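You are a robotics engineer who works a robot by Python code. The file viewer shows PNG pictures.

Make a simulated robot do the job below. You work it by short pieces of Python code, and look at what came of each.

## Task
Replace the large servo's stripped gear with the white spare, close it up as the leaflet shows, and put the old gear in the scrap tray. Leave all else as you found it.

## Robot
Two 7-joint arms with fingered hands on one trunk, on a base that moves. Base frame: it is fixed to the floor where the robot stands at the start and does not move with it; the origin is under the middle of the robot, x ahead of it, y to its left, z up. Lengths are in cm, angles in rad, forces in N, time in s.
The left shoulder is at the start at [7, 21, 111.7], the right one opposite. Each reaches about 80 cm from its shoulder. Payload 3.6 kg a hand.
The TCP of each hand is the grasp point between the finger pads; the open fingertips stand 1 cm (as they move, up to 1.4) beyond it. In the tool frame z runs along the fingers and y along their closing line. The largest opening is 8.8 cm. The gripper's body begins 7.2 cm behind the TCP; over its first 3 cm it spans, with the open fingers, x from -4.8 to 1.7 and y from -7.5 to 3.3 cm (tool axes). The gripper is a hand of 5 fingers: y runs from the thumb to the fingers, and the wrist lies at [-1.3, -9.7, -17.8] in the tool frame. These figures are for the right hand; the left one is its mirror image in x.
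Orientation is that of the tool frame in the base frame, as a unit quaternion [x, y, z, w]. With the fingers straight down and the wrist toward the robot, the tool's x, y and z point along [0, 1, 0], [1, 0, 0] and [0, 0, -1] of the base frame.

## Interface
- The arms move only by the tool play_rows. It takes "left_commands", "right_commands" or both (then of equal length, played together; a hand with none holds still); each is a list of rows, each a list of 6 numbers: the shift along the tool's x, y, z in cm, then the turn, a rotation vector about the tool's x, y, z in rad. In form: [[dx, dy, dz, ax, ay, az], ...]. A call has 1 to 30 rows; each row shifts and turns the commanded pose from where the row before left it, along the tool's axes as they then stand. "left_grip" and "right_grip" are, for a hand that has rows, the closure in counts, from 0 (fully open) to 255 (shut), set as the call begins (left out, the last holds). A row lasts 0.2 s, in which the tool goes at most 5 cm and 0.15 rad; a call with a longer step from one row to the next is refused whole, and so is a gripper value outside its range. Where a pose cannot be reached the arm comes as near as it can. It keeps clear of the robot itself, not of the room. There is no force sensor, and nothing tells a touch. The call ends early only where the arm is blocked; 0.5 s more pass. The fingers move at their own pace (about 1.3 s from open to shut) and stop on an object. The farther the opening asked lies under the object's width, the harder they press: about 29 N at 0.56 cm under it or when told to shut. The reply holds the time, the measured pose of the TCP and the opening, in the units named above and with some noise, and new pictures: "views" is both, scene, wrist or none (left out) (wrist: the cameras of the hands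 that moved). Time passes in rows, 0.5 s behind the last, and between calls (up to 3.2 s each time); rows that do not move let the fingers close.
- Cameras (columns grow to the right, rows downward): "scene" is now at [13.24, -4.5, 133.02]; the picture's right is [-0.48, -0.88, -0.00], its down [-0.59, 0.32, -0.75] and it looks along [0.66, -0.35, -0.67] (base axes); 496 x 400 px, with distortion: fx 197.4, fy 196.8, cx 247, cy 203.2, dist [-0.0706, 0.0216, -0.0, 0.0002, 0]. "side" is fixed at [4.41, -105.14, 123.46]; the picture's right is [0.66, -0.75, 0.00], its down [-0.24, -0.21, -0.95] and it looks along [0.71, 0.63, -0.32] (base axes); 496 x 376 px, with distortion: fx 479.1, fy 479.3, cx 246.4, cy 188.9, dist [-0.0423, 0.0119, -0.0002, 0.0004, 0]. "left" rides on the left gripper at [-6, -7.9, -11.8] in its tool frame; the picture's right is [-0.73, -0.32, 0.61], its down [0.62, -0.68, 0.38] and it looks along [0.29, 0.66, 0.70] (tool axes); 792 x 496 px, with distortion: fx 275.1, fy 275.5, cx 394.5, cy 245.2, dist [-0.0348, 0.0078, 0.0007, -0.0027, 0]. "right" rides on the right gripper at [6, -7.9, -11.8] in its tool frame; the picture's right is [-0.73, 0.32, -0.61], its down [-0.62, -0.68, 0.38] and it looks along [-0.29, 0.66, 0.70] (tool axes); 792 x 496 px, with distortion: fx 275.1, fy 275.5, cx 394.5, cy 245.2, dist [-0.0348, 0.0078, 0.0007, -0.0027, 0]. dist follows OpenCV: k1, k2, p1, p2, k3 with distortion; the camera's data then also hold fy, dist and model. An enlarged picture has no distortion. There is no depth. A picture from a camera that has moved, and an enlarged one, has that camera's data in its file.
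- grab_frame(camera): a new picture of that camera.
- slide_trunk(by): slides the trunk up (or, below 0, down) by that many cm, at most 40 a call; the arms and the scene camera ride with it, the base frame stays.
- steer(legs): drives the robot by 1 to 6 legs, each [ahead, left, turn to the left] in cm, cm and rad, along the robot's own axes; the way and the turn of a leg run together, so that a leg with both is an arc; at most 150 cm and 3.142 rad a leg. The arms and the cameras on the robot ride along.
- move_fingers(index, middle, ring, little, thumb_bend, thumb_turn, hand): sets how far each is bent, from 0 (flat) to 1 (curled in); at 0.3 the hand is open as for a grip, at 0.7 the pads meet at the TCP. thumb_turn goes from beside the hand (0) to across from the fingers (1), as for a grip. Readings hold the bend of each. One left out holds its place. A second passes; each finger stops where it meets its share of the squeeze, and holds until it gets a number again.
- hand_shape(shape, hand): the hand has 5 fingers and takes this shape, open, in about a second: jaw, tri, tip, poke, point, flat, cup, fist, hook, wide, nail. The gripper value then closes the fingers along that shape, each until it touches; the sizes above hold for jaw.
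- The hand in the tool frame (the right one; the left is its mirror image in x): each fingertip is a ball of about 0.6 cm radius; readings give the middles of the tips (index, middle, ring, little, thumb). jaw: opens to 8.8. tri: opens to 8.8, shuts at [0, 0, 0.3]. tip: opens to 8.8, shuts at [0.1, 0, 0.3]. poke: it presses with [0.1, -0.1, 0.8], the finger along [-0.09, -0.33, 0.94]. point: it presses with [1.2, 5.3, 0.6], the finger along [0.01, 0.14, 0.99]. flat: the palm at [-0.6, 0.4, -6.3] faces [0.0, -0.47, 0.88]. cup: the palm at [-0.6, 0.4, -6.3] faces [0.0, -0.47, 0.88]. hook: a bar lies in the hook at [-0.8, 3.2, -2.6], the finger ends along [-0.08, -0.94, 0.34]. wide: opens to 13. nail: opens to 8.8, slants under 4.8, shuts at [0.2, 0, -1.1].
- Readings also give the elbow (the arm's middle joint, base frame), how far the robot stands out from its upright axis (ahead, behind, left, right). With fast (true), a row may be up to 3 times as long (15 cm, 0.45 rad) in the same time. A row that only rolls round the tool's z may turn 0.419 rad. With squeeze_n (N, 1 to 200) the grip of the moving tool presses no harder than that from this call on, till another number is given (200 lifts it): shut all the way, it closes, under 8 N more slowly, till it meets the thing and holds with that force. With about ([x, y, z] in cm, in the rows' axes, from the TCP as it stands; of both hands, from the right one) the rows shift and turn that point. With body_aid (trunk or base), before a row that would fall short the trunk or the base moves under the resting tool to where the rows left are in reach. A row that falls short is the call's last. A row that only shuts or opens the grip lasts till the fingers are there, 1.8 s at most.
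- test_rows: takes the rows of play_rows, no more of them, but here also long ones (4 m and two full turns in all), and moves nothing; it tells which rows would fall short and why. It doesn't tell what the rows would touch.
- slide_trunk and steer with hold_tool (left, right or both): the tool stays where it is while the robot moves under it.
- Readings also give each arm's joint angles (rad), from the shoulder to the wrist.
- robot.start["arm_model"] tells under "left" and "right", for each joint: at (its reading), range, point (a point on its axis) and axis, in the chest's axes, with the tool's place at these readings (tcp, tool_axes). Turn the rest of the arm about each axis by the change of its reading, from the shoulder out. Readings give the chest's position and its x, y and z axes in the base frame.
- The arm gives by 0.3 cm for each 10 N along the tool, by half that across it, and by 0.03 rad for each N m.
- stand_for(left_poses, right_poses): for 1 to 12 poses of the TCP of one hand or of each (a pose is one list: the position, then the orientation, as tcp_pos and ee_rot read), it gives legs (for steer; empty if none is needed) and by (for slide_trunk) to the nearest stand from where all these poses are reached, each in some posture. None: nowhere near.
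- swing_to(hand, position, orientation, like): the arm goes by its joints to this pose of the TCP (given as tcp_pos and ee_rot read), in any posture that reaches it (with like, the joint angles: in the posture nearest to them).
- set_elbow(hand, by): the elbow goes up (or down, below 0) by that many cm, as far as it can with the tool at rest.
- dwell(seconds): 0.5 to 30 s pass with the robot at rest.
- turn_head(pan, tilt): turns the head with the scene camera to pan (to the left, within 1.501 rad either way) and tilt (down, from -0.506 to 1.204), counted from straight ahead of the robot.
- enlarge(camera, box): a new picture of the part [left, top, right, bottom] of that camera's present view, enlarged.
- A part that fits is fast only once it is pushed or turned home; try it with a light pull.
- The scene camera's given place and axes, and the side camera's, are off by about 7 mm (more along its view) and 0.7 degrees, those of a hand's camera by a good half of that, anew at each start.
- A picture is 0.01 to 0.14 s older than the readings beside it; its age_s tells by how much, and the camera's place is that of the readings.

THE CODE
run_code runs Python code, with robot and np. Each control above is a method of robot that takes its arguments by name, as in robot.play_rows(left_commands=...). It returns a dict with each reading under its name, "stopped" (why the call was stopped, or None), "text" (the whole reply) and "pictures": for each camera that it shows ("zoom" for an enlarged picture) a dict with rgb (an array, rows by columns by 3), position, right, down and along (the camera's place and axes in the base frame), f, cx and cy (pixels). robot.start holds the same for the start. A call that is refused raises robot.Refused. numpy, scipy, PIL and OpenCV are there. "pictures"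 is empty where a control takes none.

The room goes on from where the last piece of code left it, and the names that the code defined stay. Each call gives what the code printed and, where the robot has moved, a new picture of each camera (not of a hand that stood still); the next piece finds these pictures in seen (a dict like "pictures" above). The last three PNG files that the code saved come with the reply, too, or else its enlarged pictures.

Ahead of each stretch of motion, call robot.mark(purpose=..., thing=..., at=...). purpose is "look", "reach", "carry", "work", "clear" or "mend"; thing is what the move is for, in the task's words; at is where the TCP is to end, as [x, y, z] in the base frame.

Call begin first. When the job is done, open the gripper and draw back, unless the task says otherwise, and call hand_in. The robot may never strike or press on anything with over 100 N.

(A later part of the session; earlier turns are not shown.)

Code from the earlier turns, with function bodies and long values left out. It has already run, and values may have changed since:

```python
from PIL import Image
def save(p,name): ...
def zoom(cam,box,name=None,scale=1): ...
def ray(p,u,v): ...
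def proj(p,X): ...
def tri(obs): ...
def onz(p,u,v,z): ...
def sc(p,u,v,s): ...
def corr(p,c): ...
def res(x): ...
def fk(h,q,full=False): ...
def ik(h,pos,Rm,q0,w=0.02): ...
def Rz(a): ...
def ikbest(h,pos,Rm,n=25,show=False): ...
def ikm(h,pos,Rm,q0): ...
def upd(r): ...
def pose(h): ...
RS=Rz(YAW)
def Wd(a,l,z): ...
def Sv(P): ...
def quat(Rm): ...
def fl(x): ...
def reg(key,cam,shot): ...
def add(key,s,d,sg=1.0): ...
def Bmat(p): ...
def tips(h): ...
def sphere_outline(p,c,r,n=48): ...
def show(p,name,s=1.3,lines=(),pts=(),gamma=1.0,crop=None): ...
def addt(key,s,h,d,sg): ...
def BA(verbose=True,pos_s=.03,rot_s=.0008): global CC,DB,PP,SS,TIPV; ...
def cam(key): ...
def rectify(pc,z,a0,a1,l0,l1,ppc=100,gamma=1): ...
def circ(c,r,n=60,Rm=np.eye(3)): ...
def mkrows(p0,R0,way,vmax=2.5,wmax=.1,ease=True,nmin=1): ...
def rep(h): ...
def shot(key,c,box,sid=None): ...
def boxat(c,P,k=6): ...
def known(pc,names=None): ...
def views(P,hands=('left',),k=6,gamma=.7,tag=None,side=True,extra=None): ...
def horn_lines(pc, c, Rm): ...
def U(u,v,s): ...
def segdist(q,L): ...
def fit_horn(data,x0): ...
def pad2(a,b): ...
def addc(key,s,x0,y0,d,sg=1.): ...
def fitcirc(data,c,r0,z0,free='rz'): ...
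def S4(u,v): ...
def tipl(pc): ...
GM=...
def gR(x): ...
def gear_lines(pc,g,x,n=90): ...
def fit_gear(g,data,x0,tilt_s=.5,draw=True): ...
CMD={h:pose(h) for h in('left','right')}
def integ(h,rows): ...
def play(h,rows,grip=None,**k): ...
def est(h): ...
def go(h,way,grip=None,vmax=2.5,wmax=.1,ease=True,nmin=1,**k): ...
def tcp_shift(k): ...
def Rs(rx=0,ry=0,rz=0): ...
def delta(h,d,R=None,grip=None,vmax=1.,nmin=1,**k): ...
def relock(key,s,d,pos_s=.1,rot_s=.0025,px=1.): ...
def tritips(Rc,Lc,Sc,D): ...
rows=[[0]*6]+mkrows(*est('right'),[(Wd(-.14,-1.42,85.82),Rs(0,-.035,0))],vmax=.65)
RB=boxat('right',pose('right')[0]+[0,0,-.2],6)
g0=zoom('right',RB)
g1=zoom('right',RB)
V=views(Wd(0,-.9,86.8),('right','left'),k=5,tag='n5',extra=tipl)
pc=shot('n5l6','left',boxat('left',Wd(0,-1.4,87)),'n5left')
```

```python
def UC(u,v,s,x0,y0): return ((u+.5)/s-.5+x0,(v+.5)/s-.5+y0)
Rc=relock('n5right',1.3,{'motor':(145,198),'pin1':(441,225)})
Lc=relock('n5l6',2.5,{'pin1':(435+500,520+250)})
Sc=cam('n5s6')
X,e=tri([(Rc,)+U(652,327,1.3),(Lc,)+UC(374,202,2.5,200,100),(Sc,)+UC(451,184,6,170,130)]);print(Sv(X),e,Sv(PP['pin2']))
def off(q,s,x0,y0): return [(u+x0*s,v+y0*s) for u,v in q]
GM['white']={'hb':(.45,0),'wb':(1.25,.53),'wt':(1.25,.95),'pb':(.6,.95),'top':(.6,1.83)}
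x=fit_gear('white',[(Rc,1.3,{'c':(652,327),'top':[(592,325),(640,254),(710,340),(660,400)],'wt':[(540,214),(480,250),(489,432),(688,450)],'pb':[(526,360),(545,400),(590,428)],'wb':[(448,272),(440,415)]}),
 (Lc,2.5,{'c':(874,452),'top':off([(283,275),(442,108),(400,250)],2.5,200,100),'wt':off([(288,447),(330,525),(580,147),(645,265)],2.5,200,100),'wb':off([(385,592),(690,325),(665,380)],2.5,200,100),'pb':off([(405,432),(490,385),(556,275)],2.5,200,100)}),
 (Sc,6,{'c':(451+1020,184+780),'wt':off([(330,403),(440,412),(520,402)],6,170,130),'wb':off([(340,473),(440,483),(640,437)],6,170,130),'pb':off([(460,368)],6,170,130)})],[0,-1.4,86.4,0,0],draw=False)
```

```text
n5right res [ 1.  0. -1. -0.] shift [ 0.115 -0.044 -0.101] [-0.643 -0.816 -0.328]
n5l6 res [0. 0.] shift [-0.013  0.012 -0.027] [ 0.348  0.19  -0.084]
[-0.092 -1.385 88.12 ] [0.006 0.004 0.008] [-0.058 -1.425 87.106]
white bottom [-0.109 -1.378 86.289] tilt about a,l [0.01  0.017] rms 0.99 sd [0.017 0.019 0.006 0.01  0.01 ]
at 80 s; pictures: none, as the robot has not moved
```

```python
N5=dict(tcp=pose('right'),cmd=CMD['right'])
r=delta('right',(0,0,1.5),vmax=.3)
g2=zoom('right',RB)
V=views(Wd(0,-.9,87.6),('right','left'),k=5,tag='n6')
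Image.fromarray(np.concatenate([g1['rgb'][:,150:650],g2['rgb'][:,150:650]],1).astype(np.uint8)).save('a.png')
```

```text
right t 81.5 tcp [-0.199 -1.351 89.1  ] rot [-0.001 -0.037  0.003] w 1.67 q [1.82, 0.489, -2.028, 1.99, 0.902, -1.185, 1.73]
   tips [[0.73, 1.37, 0.35], [-0.71, 1.34, 0.33], [-2.05, -0.53, -5.33], [-3.03, -0.52, -5.83], [0.04, -1.58, 0.28]] [0.62, 0.63, 1.0, 1.0, 0.62, 1.0]
   tipsS [[1.18, -0.62, 88.8], [1.15, -2.06, 88.82], [-1.77, -1.32, 88.76]]
   meas-cmd [ 0.019  0.13  -0.07   0.    -0.004  0.001] mean [ 0.136  0.096 -0.174  0.002 -0.002 -0.001]
at 81 s; pictures: scene, right, side, b.png, c.png, a.png
```

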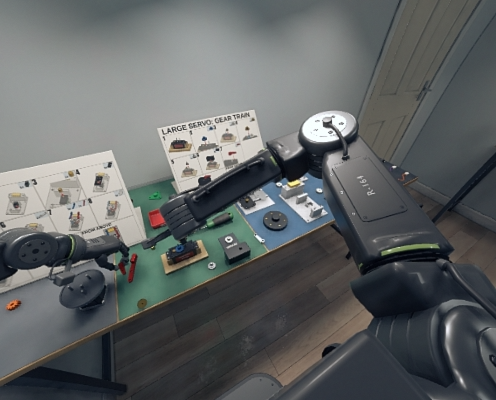

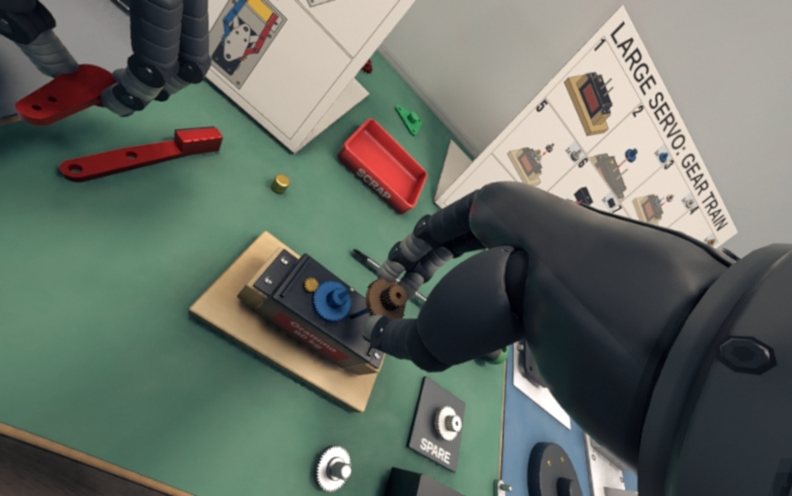

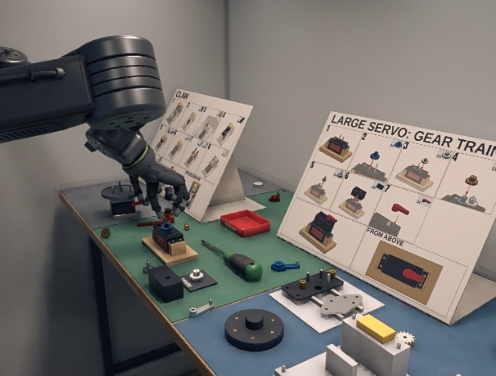

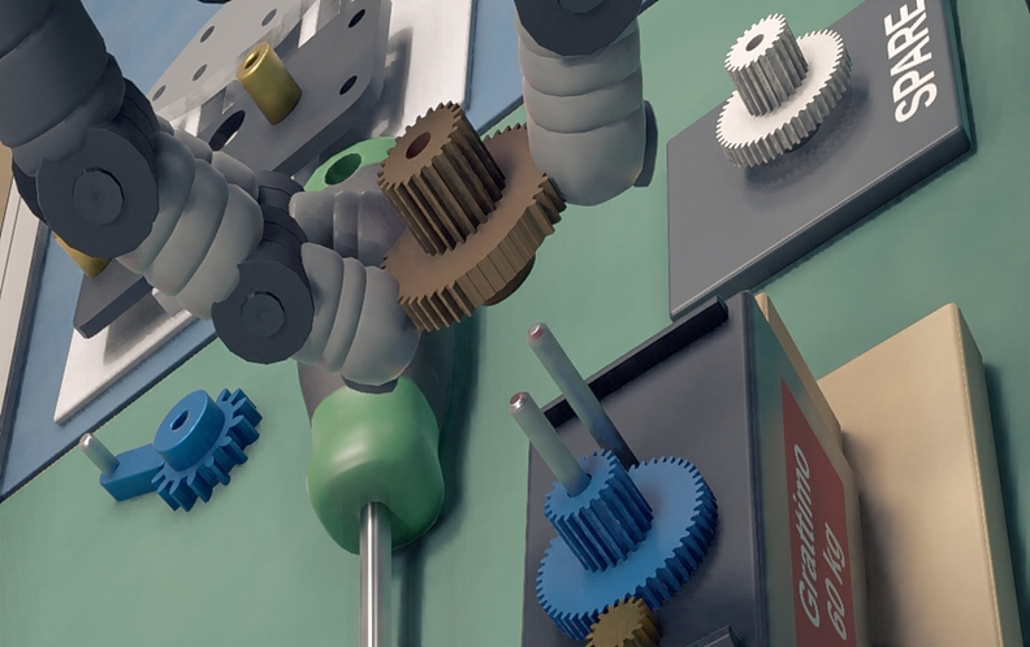

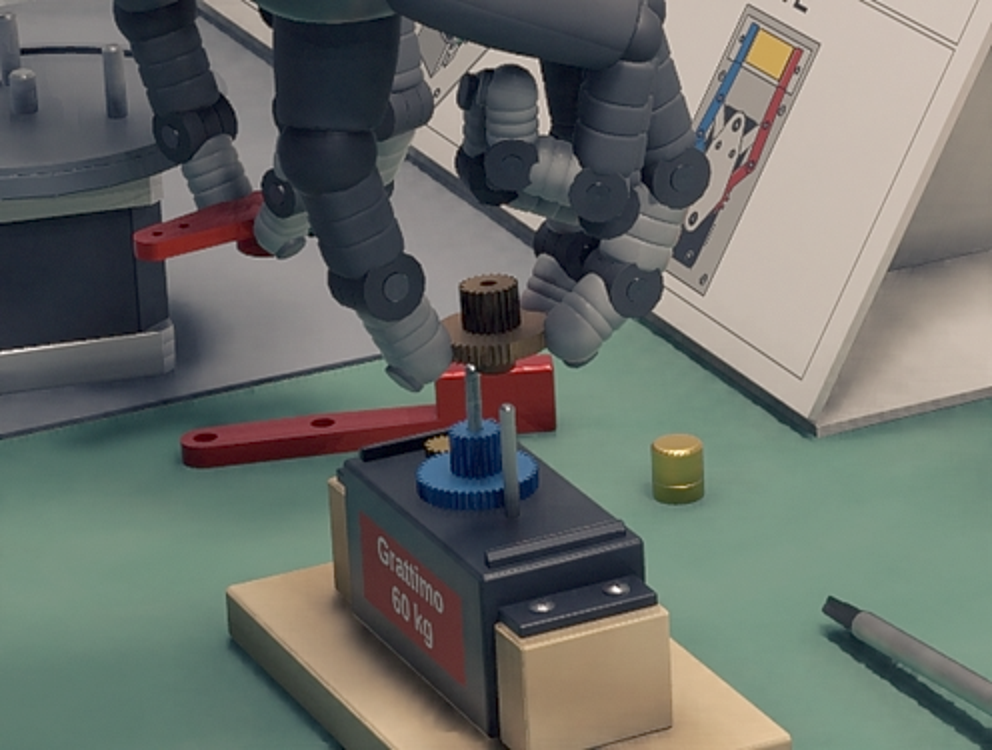

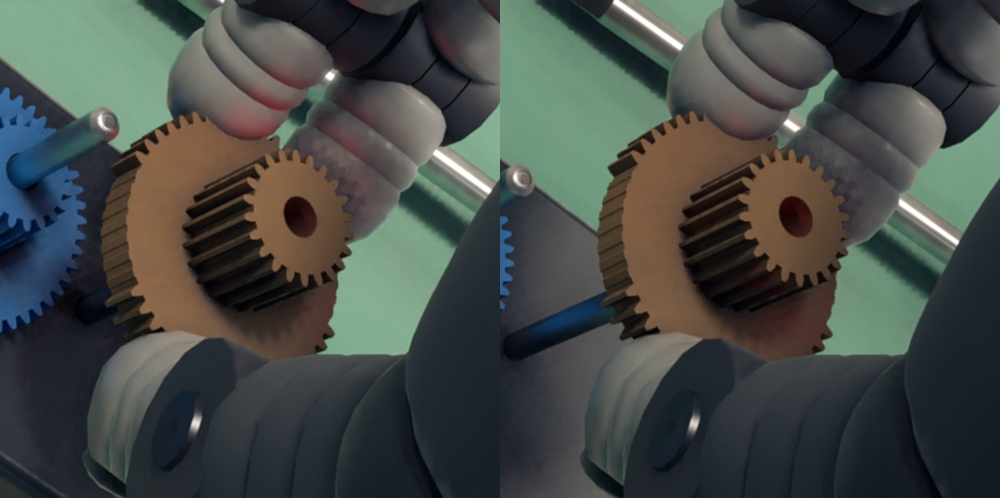

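```python
TR=(19.4,1.2)
Rp=Rs(0,-.035,0)
robot.mark(purpose='carry',thing="stripped gear",at=fl(Wd(*TR,82)))
rows=mkrows(*est('right'),[(Wd(2,-1.3,89.8),Rp),(Wd(15,.6,88),Rp),(Wd(19,1.15,85.5),Rp),(Wd(*TR,83.6),Rp)],vmax=2.0)
t=robot.test_rows(right_commands=rows);print(t['text'])
if 'every row' in t['text']:
    r=play('right',rows)
    V=views(Wd(*TR,82),('right','scene'),k=3,tag='t0')
```

```text
every row is in reach
right fingertips at the last pose, as now bent (base frame): [[81.2, -35.9, 83.3], [80.8, -37.2, 83.4], [78.5, -38.0, 89.0], [78.2, -39.0, 89.5], [78.2, -35.8, 83.4]]
right t 85.4 tcp [19.403  1.17  83.52 ] rot [-0.003 -0.033  0.003] w 1.63 q [1.525, 0.068, -1.953, 0.81, 1.204, -0.81, 1.037]
   tips [[0.78, 1.39, 0.26], [-0.79, 1.41, 0.38], [-2.1, -0.39, -5.26], [-3.07, -0.44, -5.8], [0.04, -1.65, 0.38]] [0.62, 0.63, 1.0, 1.0, 0.62, 1.0]
   tipsS [[20.8, 1.95, 83.3], [20.83, 0.38, 83.19], [17.77, 1.2, 83.09]]
   meas-cmd [ 0.149  0.067 -0.218 -0.001  0.     0.002] mean [ 0.138  0.088 -0.186  0.002 -0.001 -0.   ]
at 85 s; pictures: scene, right, side, a.png, b.png, c.png
```

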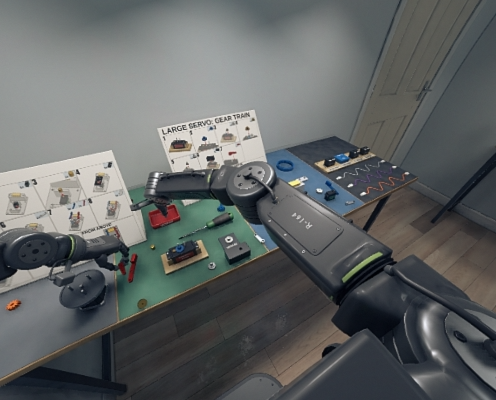

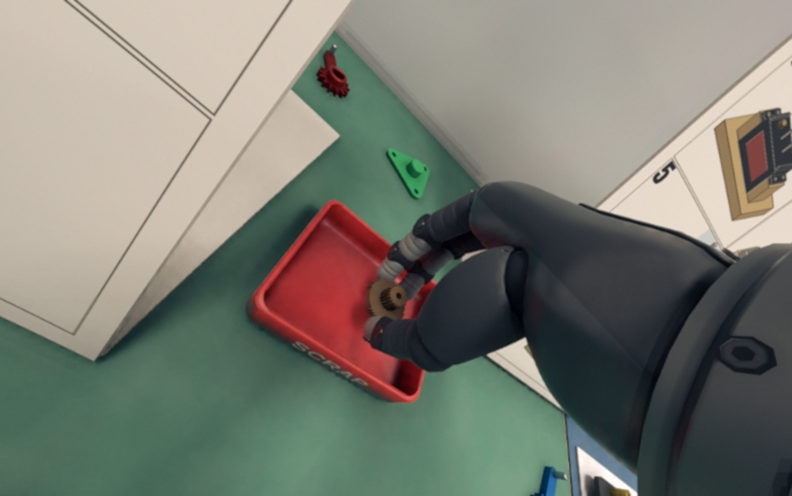

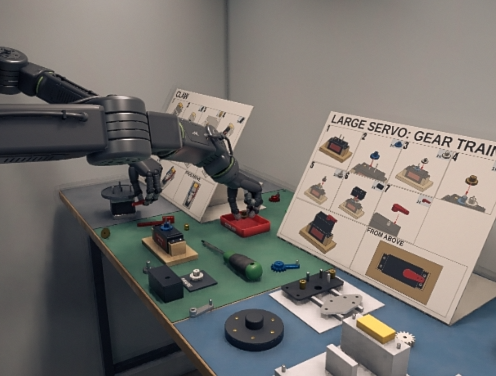

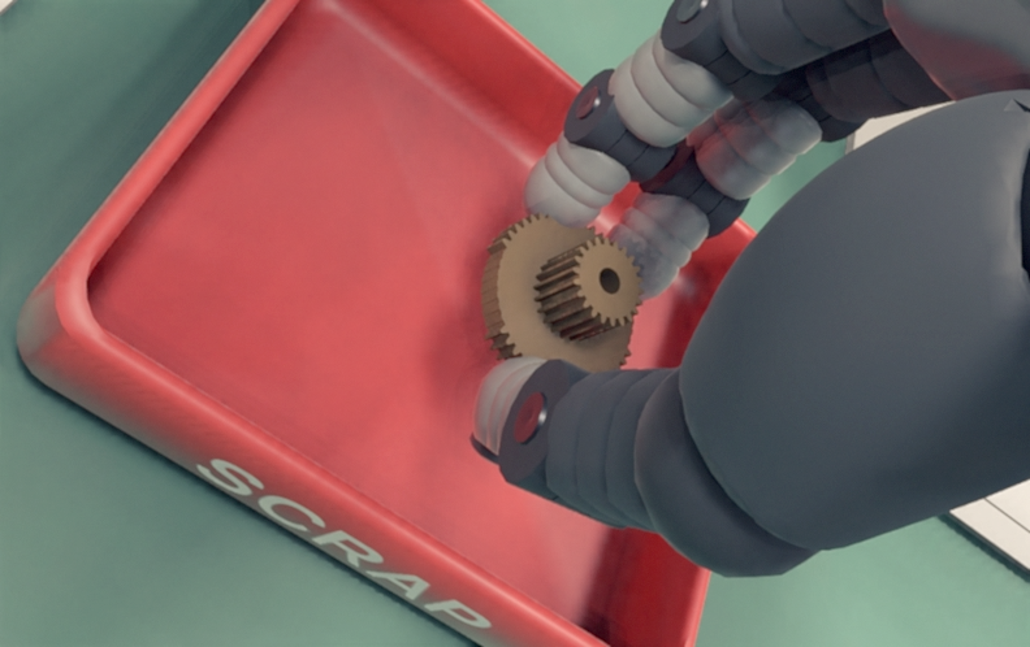

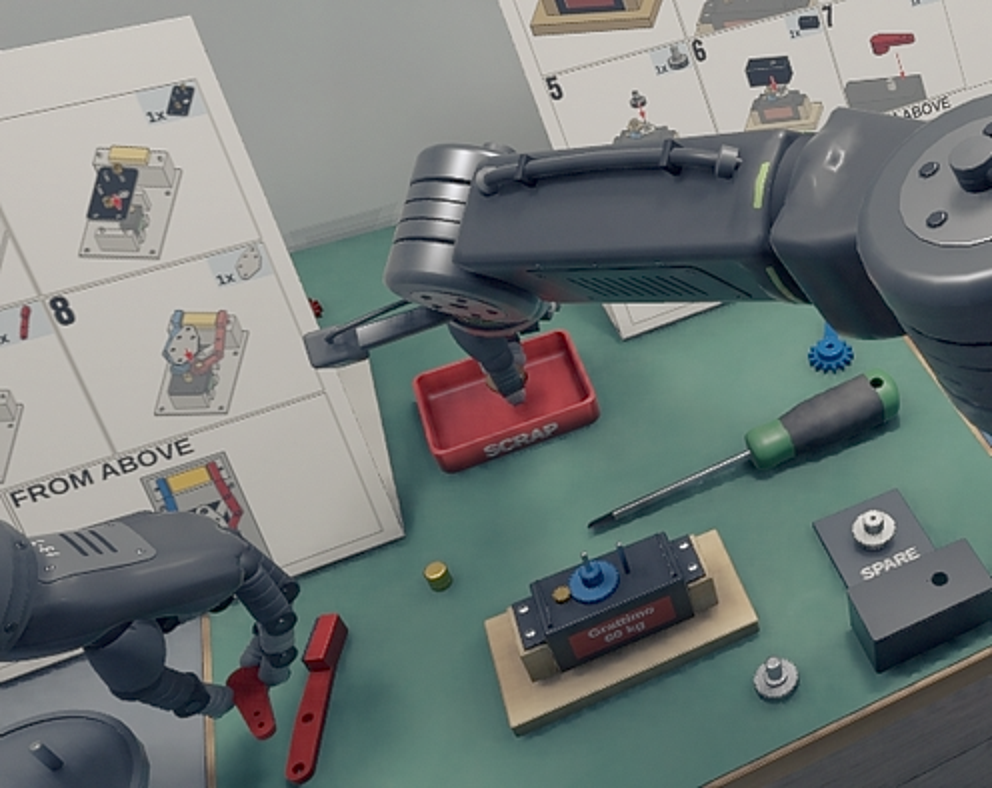

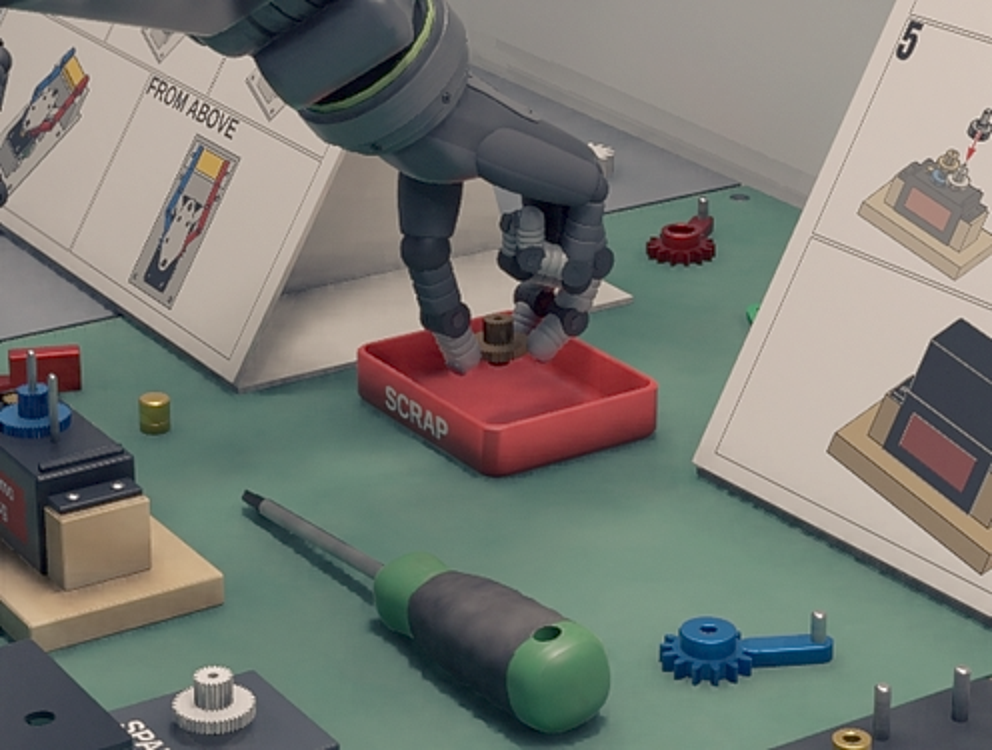

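```python
pc=shot('C9','scene',boxat('scene',Wd(0,-1,85.5)))
pc=shot('L9','left',boxat('left',Wd(0,-.3,86),5))
pc=shot('S9','side',boxat('side',Wd(0,-1,85.5)))
r=go('right',[(Wd(*TR,81.85),Rp)],vmax=.8)
robot.mark(purpose='clear',thing="stripped gear",at=fl(Wd(*TR,86)))
r=play('right',[[0]*6],grip=172)
pc=shot('t1','right',boxat('right',Wd(*TR,81),3));show(pc,'a.png',gamma=.7)
sa,sl,sz=Sv(PP['spare']);Rp=Rs(0,-.025,0)
robot.mark(purpose='reach',thing="white spare",at=fl(Wd(sa-.08,sl,81.56)))
r=go('right',[(Wd(19.2,1,85.8),Rp),(Wd(14,-3,88),Rp),(Wd(2,-13,87.5),Rp),(Wd(sa-.08,sl,85.3),Rp),(Wd(sa-.08,sl,83.6),Rp)],grip=165,vmax=2.6)
pc=shot('w0right','right',boxat('right',Wd(sa,sl,81.5),4));show(pc,'b.png',gamma=.7,pts=known(pc),lines=tipl(pc))
pc=shot('w0side','side',boxat('side',Wd(sa,sl,82.5),6));show(pc,'c.png',2,gamma=.7,pts=known(pc),lines=tipl(pc))
```

```text
right t 86.6 tcp [19.292  1.233 82.03 ] rot [-0.003 -0.033  0.003] w 1.63 q [1.491, 0.056, -1.955, 0.777, 1.187, -0.787, 1.038]
   tips [[0.78, 1.39, 0.26], [-0.79, 1.41, 0.38], [-2.1, -0.39, -5.26], [-3.07, -0.44, -5.8], [0.04, -1.65, 0.38]] [0.62, 0.63, 1.0, 1.0, 0.62, 1.0]
   tipsS [[20.69, 2.02, 81.81], [20.72, 0.45, 81.7], [17.66, 1.27, 81.6]]
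   meas-cmd [ 0.033  0.124 -0.006 -0.001  0.001  0.003] mean [ 0.124  0.09  -0.177  0.001 -0.001  0.001]
right t 88.3 tcp [19.314  1.228 82.03 ] rot [-0.003 -0.033  0.003] w 2.76 q [1.491, 0.056, -1.955, 0.775, 1.187, -0.787, 1.038]
   tips [[0.81, 2.0, 0.33], [-0.86, 2.03, 0.39], [-2.11, -0.52, -4.77], [-3.13, -0.63, -5.33], [-0.02, -2.08, 0.38]] [0.57, 0.56, 0.96, 0.97, 0.58, 1.0]
   tipsS [[21.32, 2.04, 81.76], [21.36, 0.37, 81.71], [17.25, 1.2, 81.58]]
   meas-cmd [ 0.055  0.119 -0.006 -0.001  0.001  0.003] mean [ 0.112  0.084 -0.144  0.    -0.001  0.001]
right t 93.0 tcp [ -1.028 -14.987  83.81 ] rot [-0.004 -0.022  0.003] w 2.93 q [1.761, 0.894, -2.164, 2.093, 0.689, -0.998, 1.573]
   tips [[0.8, 2.16, 0.33], [-0.75, 2.29, 0.4], [-2.14, -0.55, -4.62], [-3.0, -0.63, -5.19], [-0.07, -2.14, 0.24]] [0.56, 0.56, 0.95, 0.96, 0.57, 1.0]
   tipsS [[1.14, -14.18, 83.52], [1.27, -15.73, 83.46], [-3.16, -15.06, 83.52]]
   meas-cmd [ 0.162 -0.072  0.044 -0.004  0.002  0.004] mean [ 0.115  0.059 -0.118 -0.    -0.     0.002]
at 93 s; pictures: scene, right, side, a.png, b.png, c.png
```

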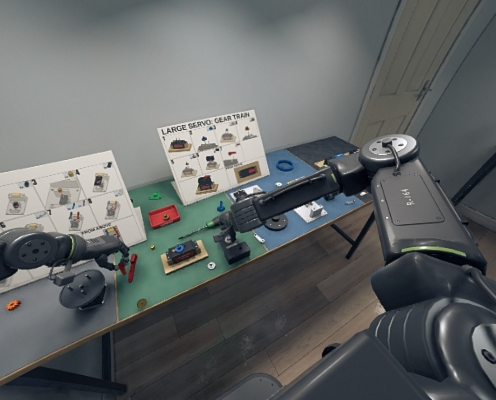

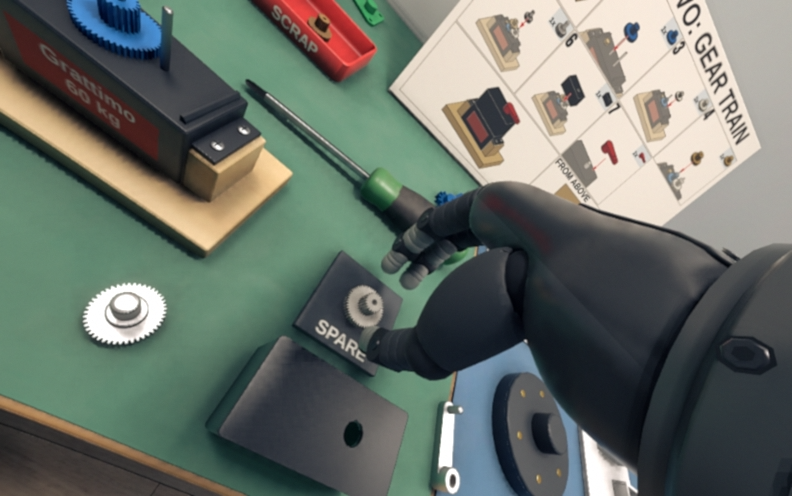

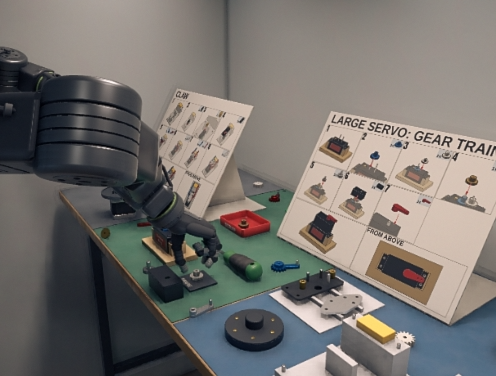

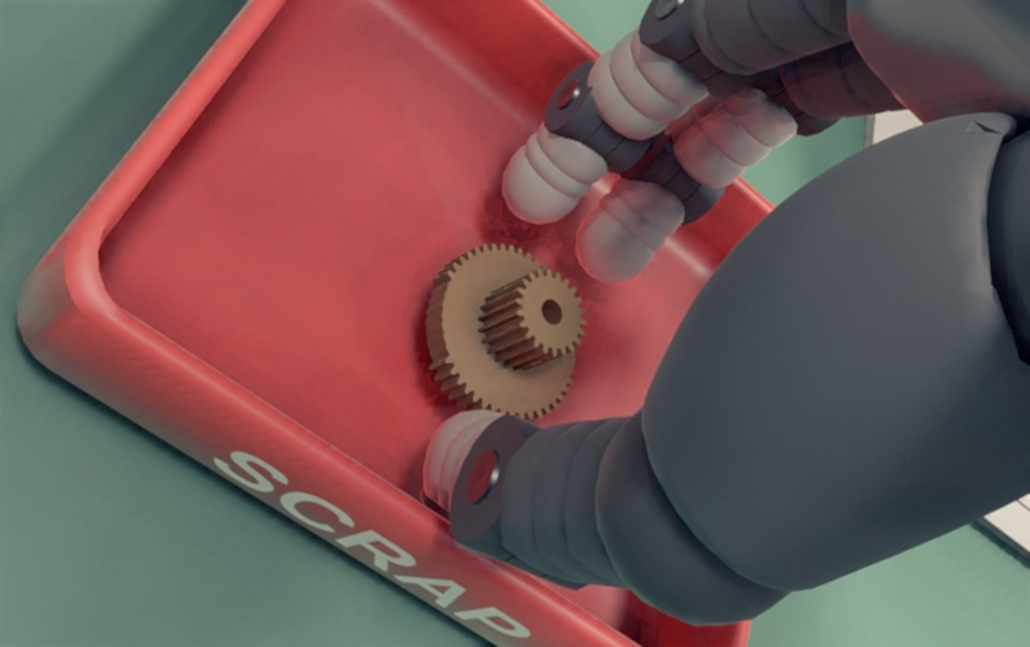

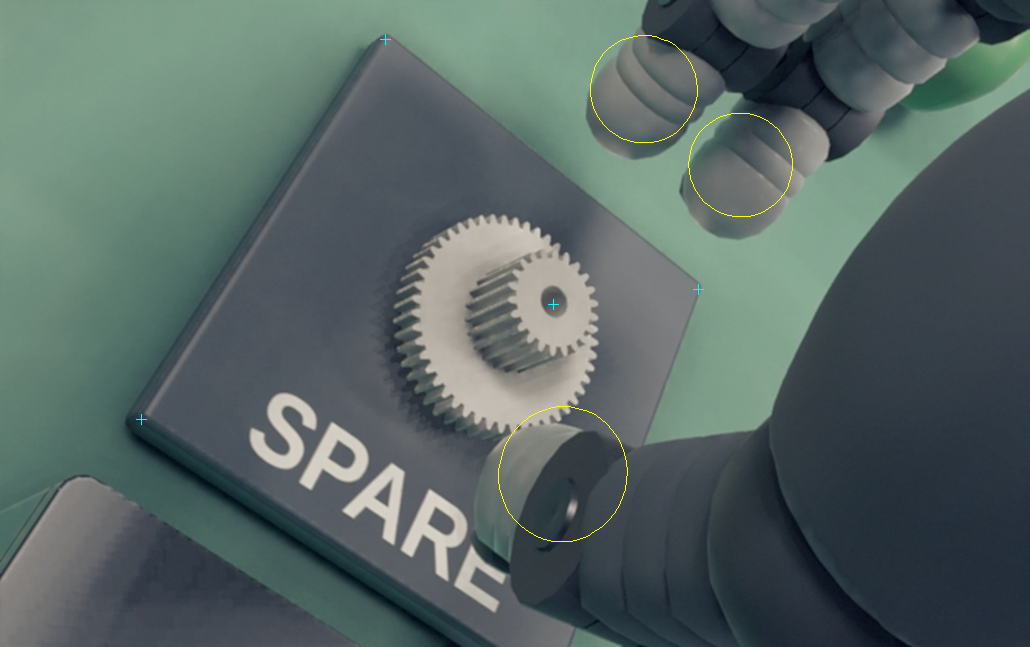

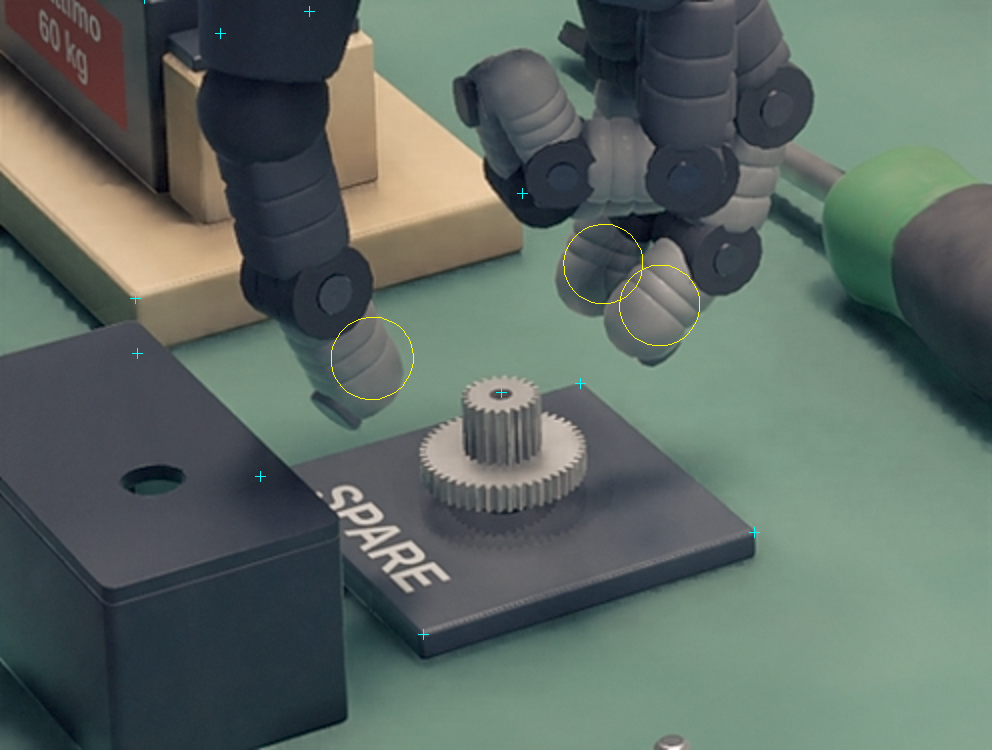

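```python
Rc=relock('w0right',1.3,{'spare':(554,301),'pad_BL':(386,35),'pad_FL':(137,419),'pad_BR':(702,284)})
tritips(Rc,None,cam('w0side'),{'index':((644,101),None,(596,276)),'middle':((738,181),None,(646,315)),'thumb':((553,497),None,(358,370))})
print(Sv(est('right')[0]),Sv(PP['spare']),[Sv(PP[k])[2] for k in('pad_FL','pad_BL','pad_BR','pad_FR')])
x=fit_gear('white',[(Rc,1.3,{'c':(554,301),'top':[(510,298),(545,250),(599,305),(560,354)],'wt':[(495,214),(418,300),(440,390),(500,428),(598,360)],'pb':[(466,315),(505,372)],'wb':[(393,320),(420,398),(470,436)]}),
 (cam('w0side'),2,{'c':(501,393),'top':[(460,395),(541,395),(500,413)],'wt':[(418,457),(588,447),(503,488)],'wb':[(503,513),(421,485),(587,473)],'pb':[(503,466)]})],[sa,sl,80.4,0,0],draw=False)
```

```text
w0right res [ 0.5  0.3 -1.1 -0.5  0.9 -0.9 -0.7  1.5] shift [ 0.056 -0.08  -0.153] [ 1.277  1.64  -1.777]
index [  0.97  -14.289  83.435] [0.026 0.026]
middle [  1.009 -15.795  83.412] [0.01 0.01]
thumb [ -3.399 -15.1    83.427] [0.017 0.017]
[ -1.075 -14.856  83.647] [ -0.979 -14.857  82.238] [np.float64(80.36071291158902), np.float64(80.37112393652878), np.float64(80.3723067863725), np.float64(80.36988787039488)]
white bottom [ -0.966 -14.855  80.404] tilt about a,l [ 0.004 -0.007] rms 0.77 sd [0.032 0.03  0.013 0.018 0.02 ]
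at 93 s; pictures: none, as the robot has not moved
```

```python
p,R0=est('right')
r=go('right',[(p+RS@[.08,.2,-.9],R0),(p+RS@[.08,.2,-2.18],R0)],vmax=.6)
V=views(Wd(sa,sl,81.5),('right','left'),k=6,tag='w1',extra=tipl)
```

```text
right t 94.6 tcp [ -1.031 -14.75   81.63 ] rot [-0.004 -0.022  0.003] w 2.98 q [1.696, 0.873, -2.161, 2.056, 0.63, -0.983, 1.606]
   tips [[0.8, 2.16, 0.33], [-0.75, 2.29, 0.4], [-2.14, -0.55, -4.62], [-3.0, -0.63, -5.19], [0.01, -2.16, 0.34]] [0.56, 0.56, 0.95, 0.96, 0.56, 1.0]
   tipsS [[1.13, -13.95, 81.34], [1.27, -15.5, 81.28], [-3.18, -14.75, 81.24]]
   meas-cmd [ 0.079 -0.035  0.044 -0.004  0.002  0.004] mean [ 0.109  0.054 -0.085 -0.001  0.     0.002]
at 95 s; pictures: scene, right, side, a.png, b.png, c.png
```

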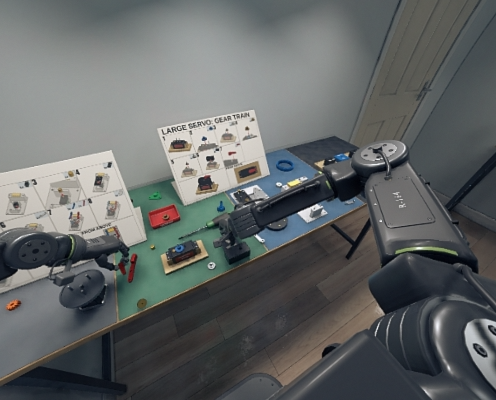

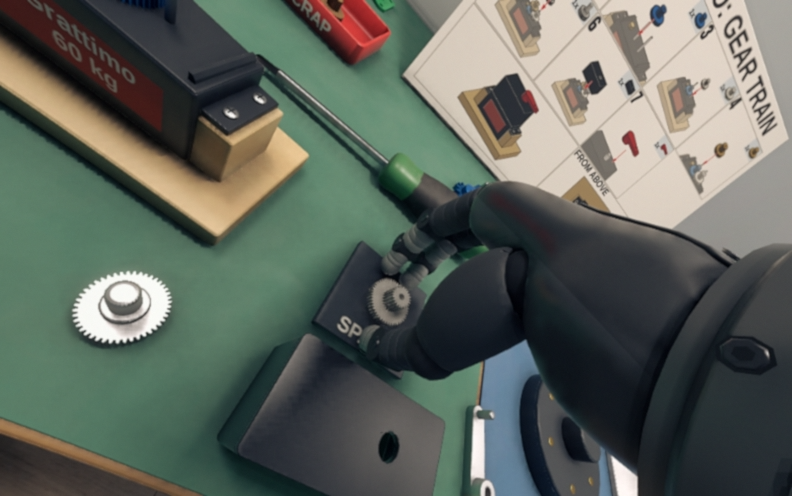

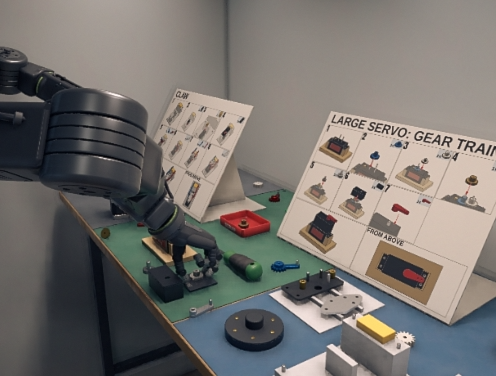

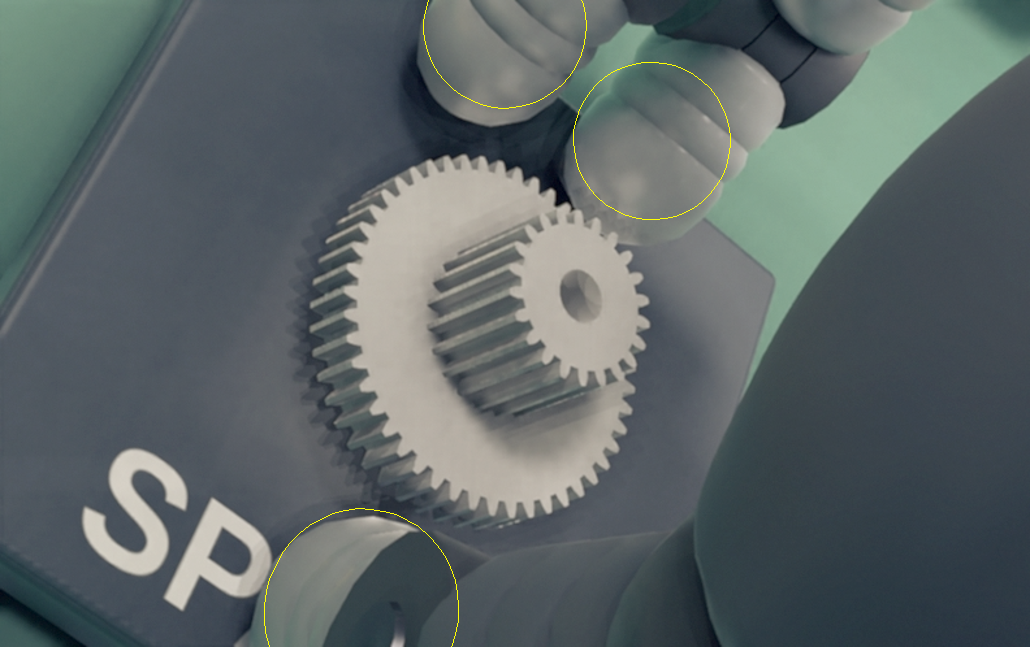

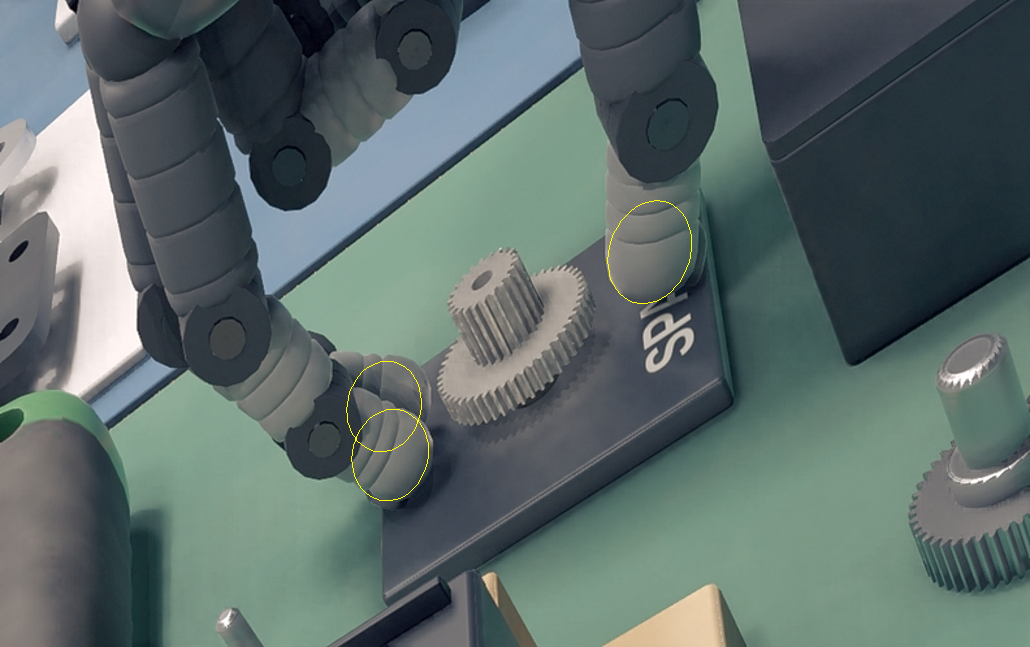

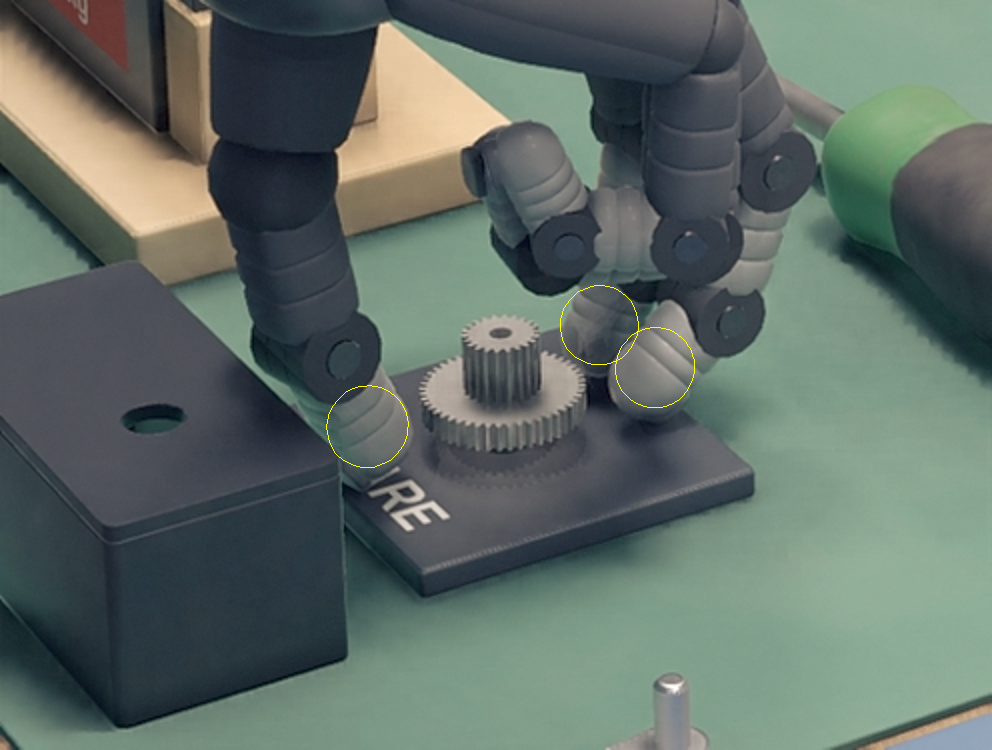

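```python
Rc=relock('w1right',1.3,{'spare':(581,296),'pad_BR':(778,279)})
Lc=relock('w1left',1.3,{'spare':(483,278),'pin2':(228,614)})
tritips(Rc,Lc,V['side'],{'index':((499,44),(391,455),(595,335)),'middle':((645,163),(392,402),(650,374)),'thumb':((353,622),(654,248),(366,434))})
```

```text
w1right res [ 1.1 -0.4 -1.3  0.5] shift [ 0.067 -0.048 -0.074] [ 2.049  2.095 -0.211]
w1left res [-0.1  0.3  0.1 -0.2] shift [-0.001  0.006 -0.028] [ 1.327 -0.254  0.802]
index [  1.087 -13.998  81.233] [0.035 0.072 0.055]
middle [  1.151 -15.542  81.202] [0.032 0.025 0.028]
thumb [ -3.222 -14.783  81.163] [0.015 0.01  0.013]
at 95 s; pictures: none, as the robot has not moved
```

```python
robot.mark(purpose='work',thing="white spare",at=fl(pose('right')[0]))
r=play('right',[[0]*6],grip=255,squeeze_n=5)
g0=zoom('right',RB)
V=views(Wd(sa,sl,81.5),('right','left'),k=6,tag='w2',extra=tipl)
```

```text
right t 95.9 tcp [ -0.994 -14.771  81.6  ] rot [-0.005 -0.019  0.001] w 1.7 q [1.695, 0.873, -2.161, 2.054, 0.63, -0.981, 1.604]
   tips [[0.74, 1.33, 0.41], [-0.79, 1.41, 0.32], [-2.1, -0.64, -4.86], [-3.04, -0.73, -5.47], [-0.01, -1.65, 0.26]] [0.63, 0.63, 0.97, 0.98, 0.61, 1.0]
   tipsS [[0.34, -14.03, 81.21], [0.42, -15.56, 81.31], [-2.64, -14.78, 81.31]]
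   meas-cmd [ 0.116 -0.056  0.014 -0.004  0.005  0.003] mean [ 0.106  0.049 -0.057 -0.002  0.001  0.002]
at 96 s; pictures: scene, right, side, a.png, b.png, c.png
```

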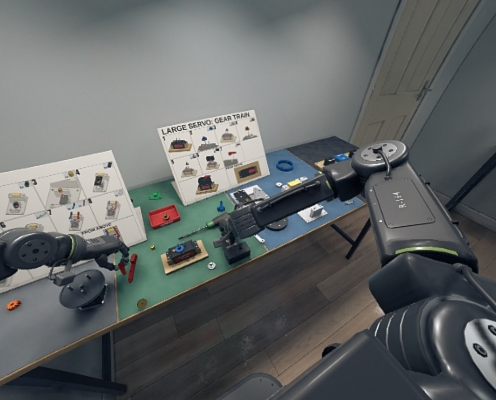

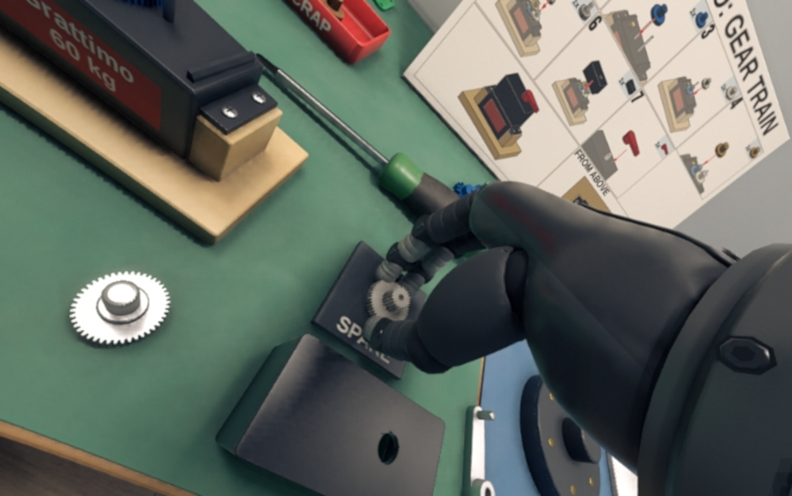

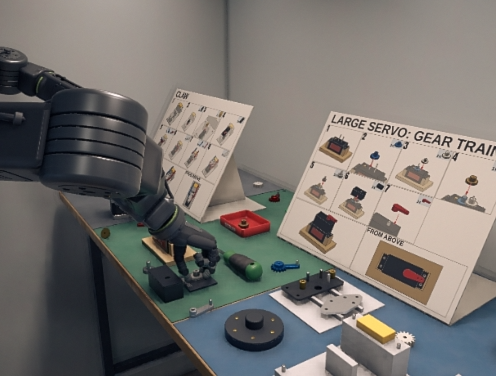

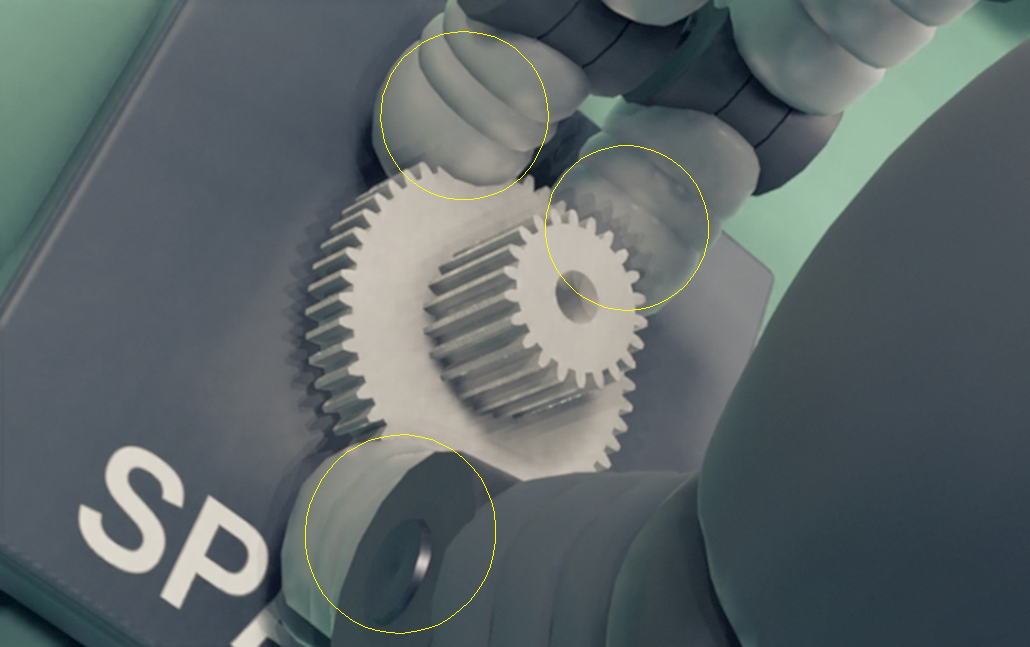

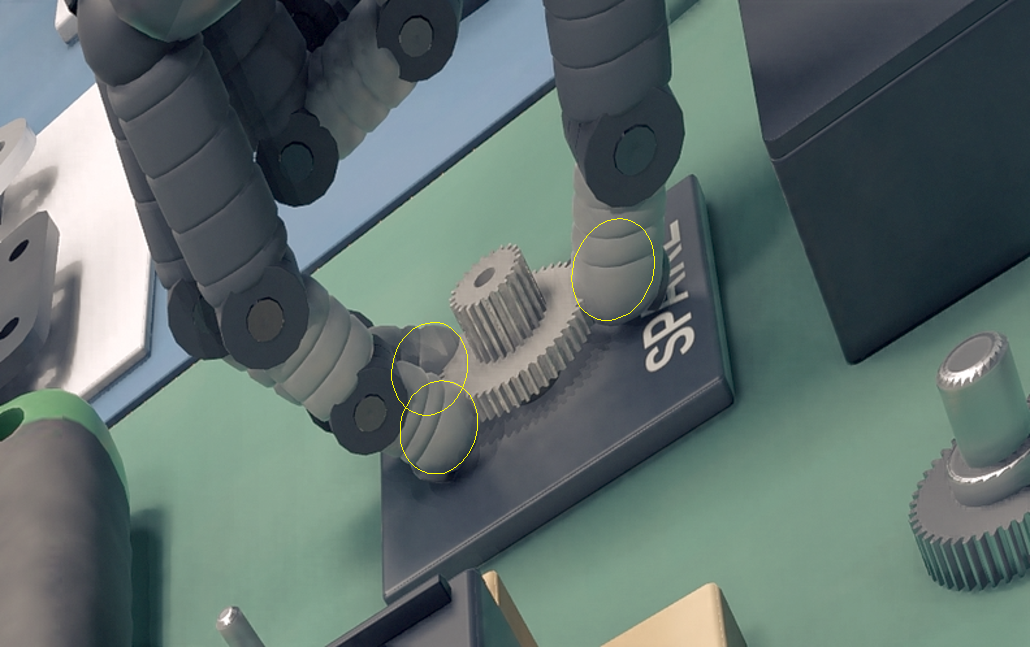

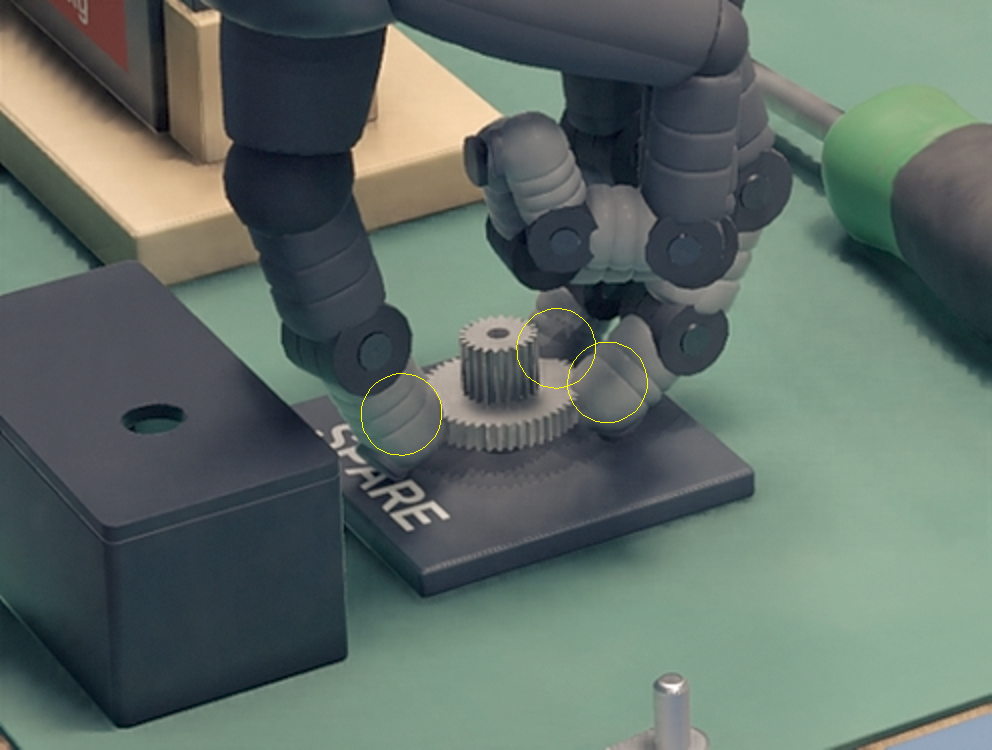

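```python
robot.mark(purpose='carry',thing="white spare",at=fl(Wd(-.1,-1.4,88.7)))
r=delta('right',(0,0,1.2),vmax=.4)
g1=zoom('right',RB)
Image.fromarray(np.concatenate([g0['rgb'][:,150:650],g1['rgb'][:,150:650]],1).astype(np.uint8)).save('a.png')
pc=shot('w3side','side',boxat('side',Wd(sa,sl,82),6));show(pc,'b.png',2,gamma=.7)
```

```text
right t 97.2 tcp [ -1.044 -14.629  82.6  ] rot [-0.007 -0.022  0.003] w 1.56 q [1.751, 0.871, -2.185, 2.075, 0.663, -0.984, 1.606]
   tips [[0.78, 1.28, 0.3], [-0.82, 1.4, 0.42], [-2.03, -0.39, -5.26], [-3.12, -0.49, -5.79], [-0.01, -1.57, 0.34]] [0.63, 0.62, 1.0, 1.0, 0.61, 1.0]
   tipsS [[0.24, -13.85, 82.32], [0.37, -15.45, 82.22], [-2.61, -14.65, 82.23]]
   meas-cmd [ 0.068  0.088 -0.186 -0.007  0.002  0.004] mean [ 0.085  0.046 -0.048 -0.003  0.001  0.003]
at 97 s; pictures: scene, right, side, a.png, b.png
```

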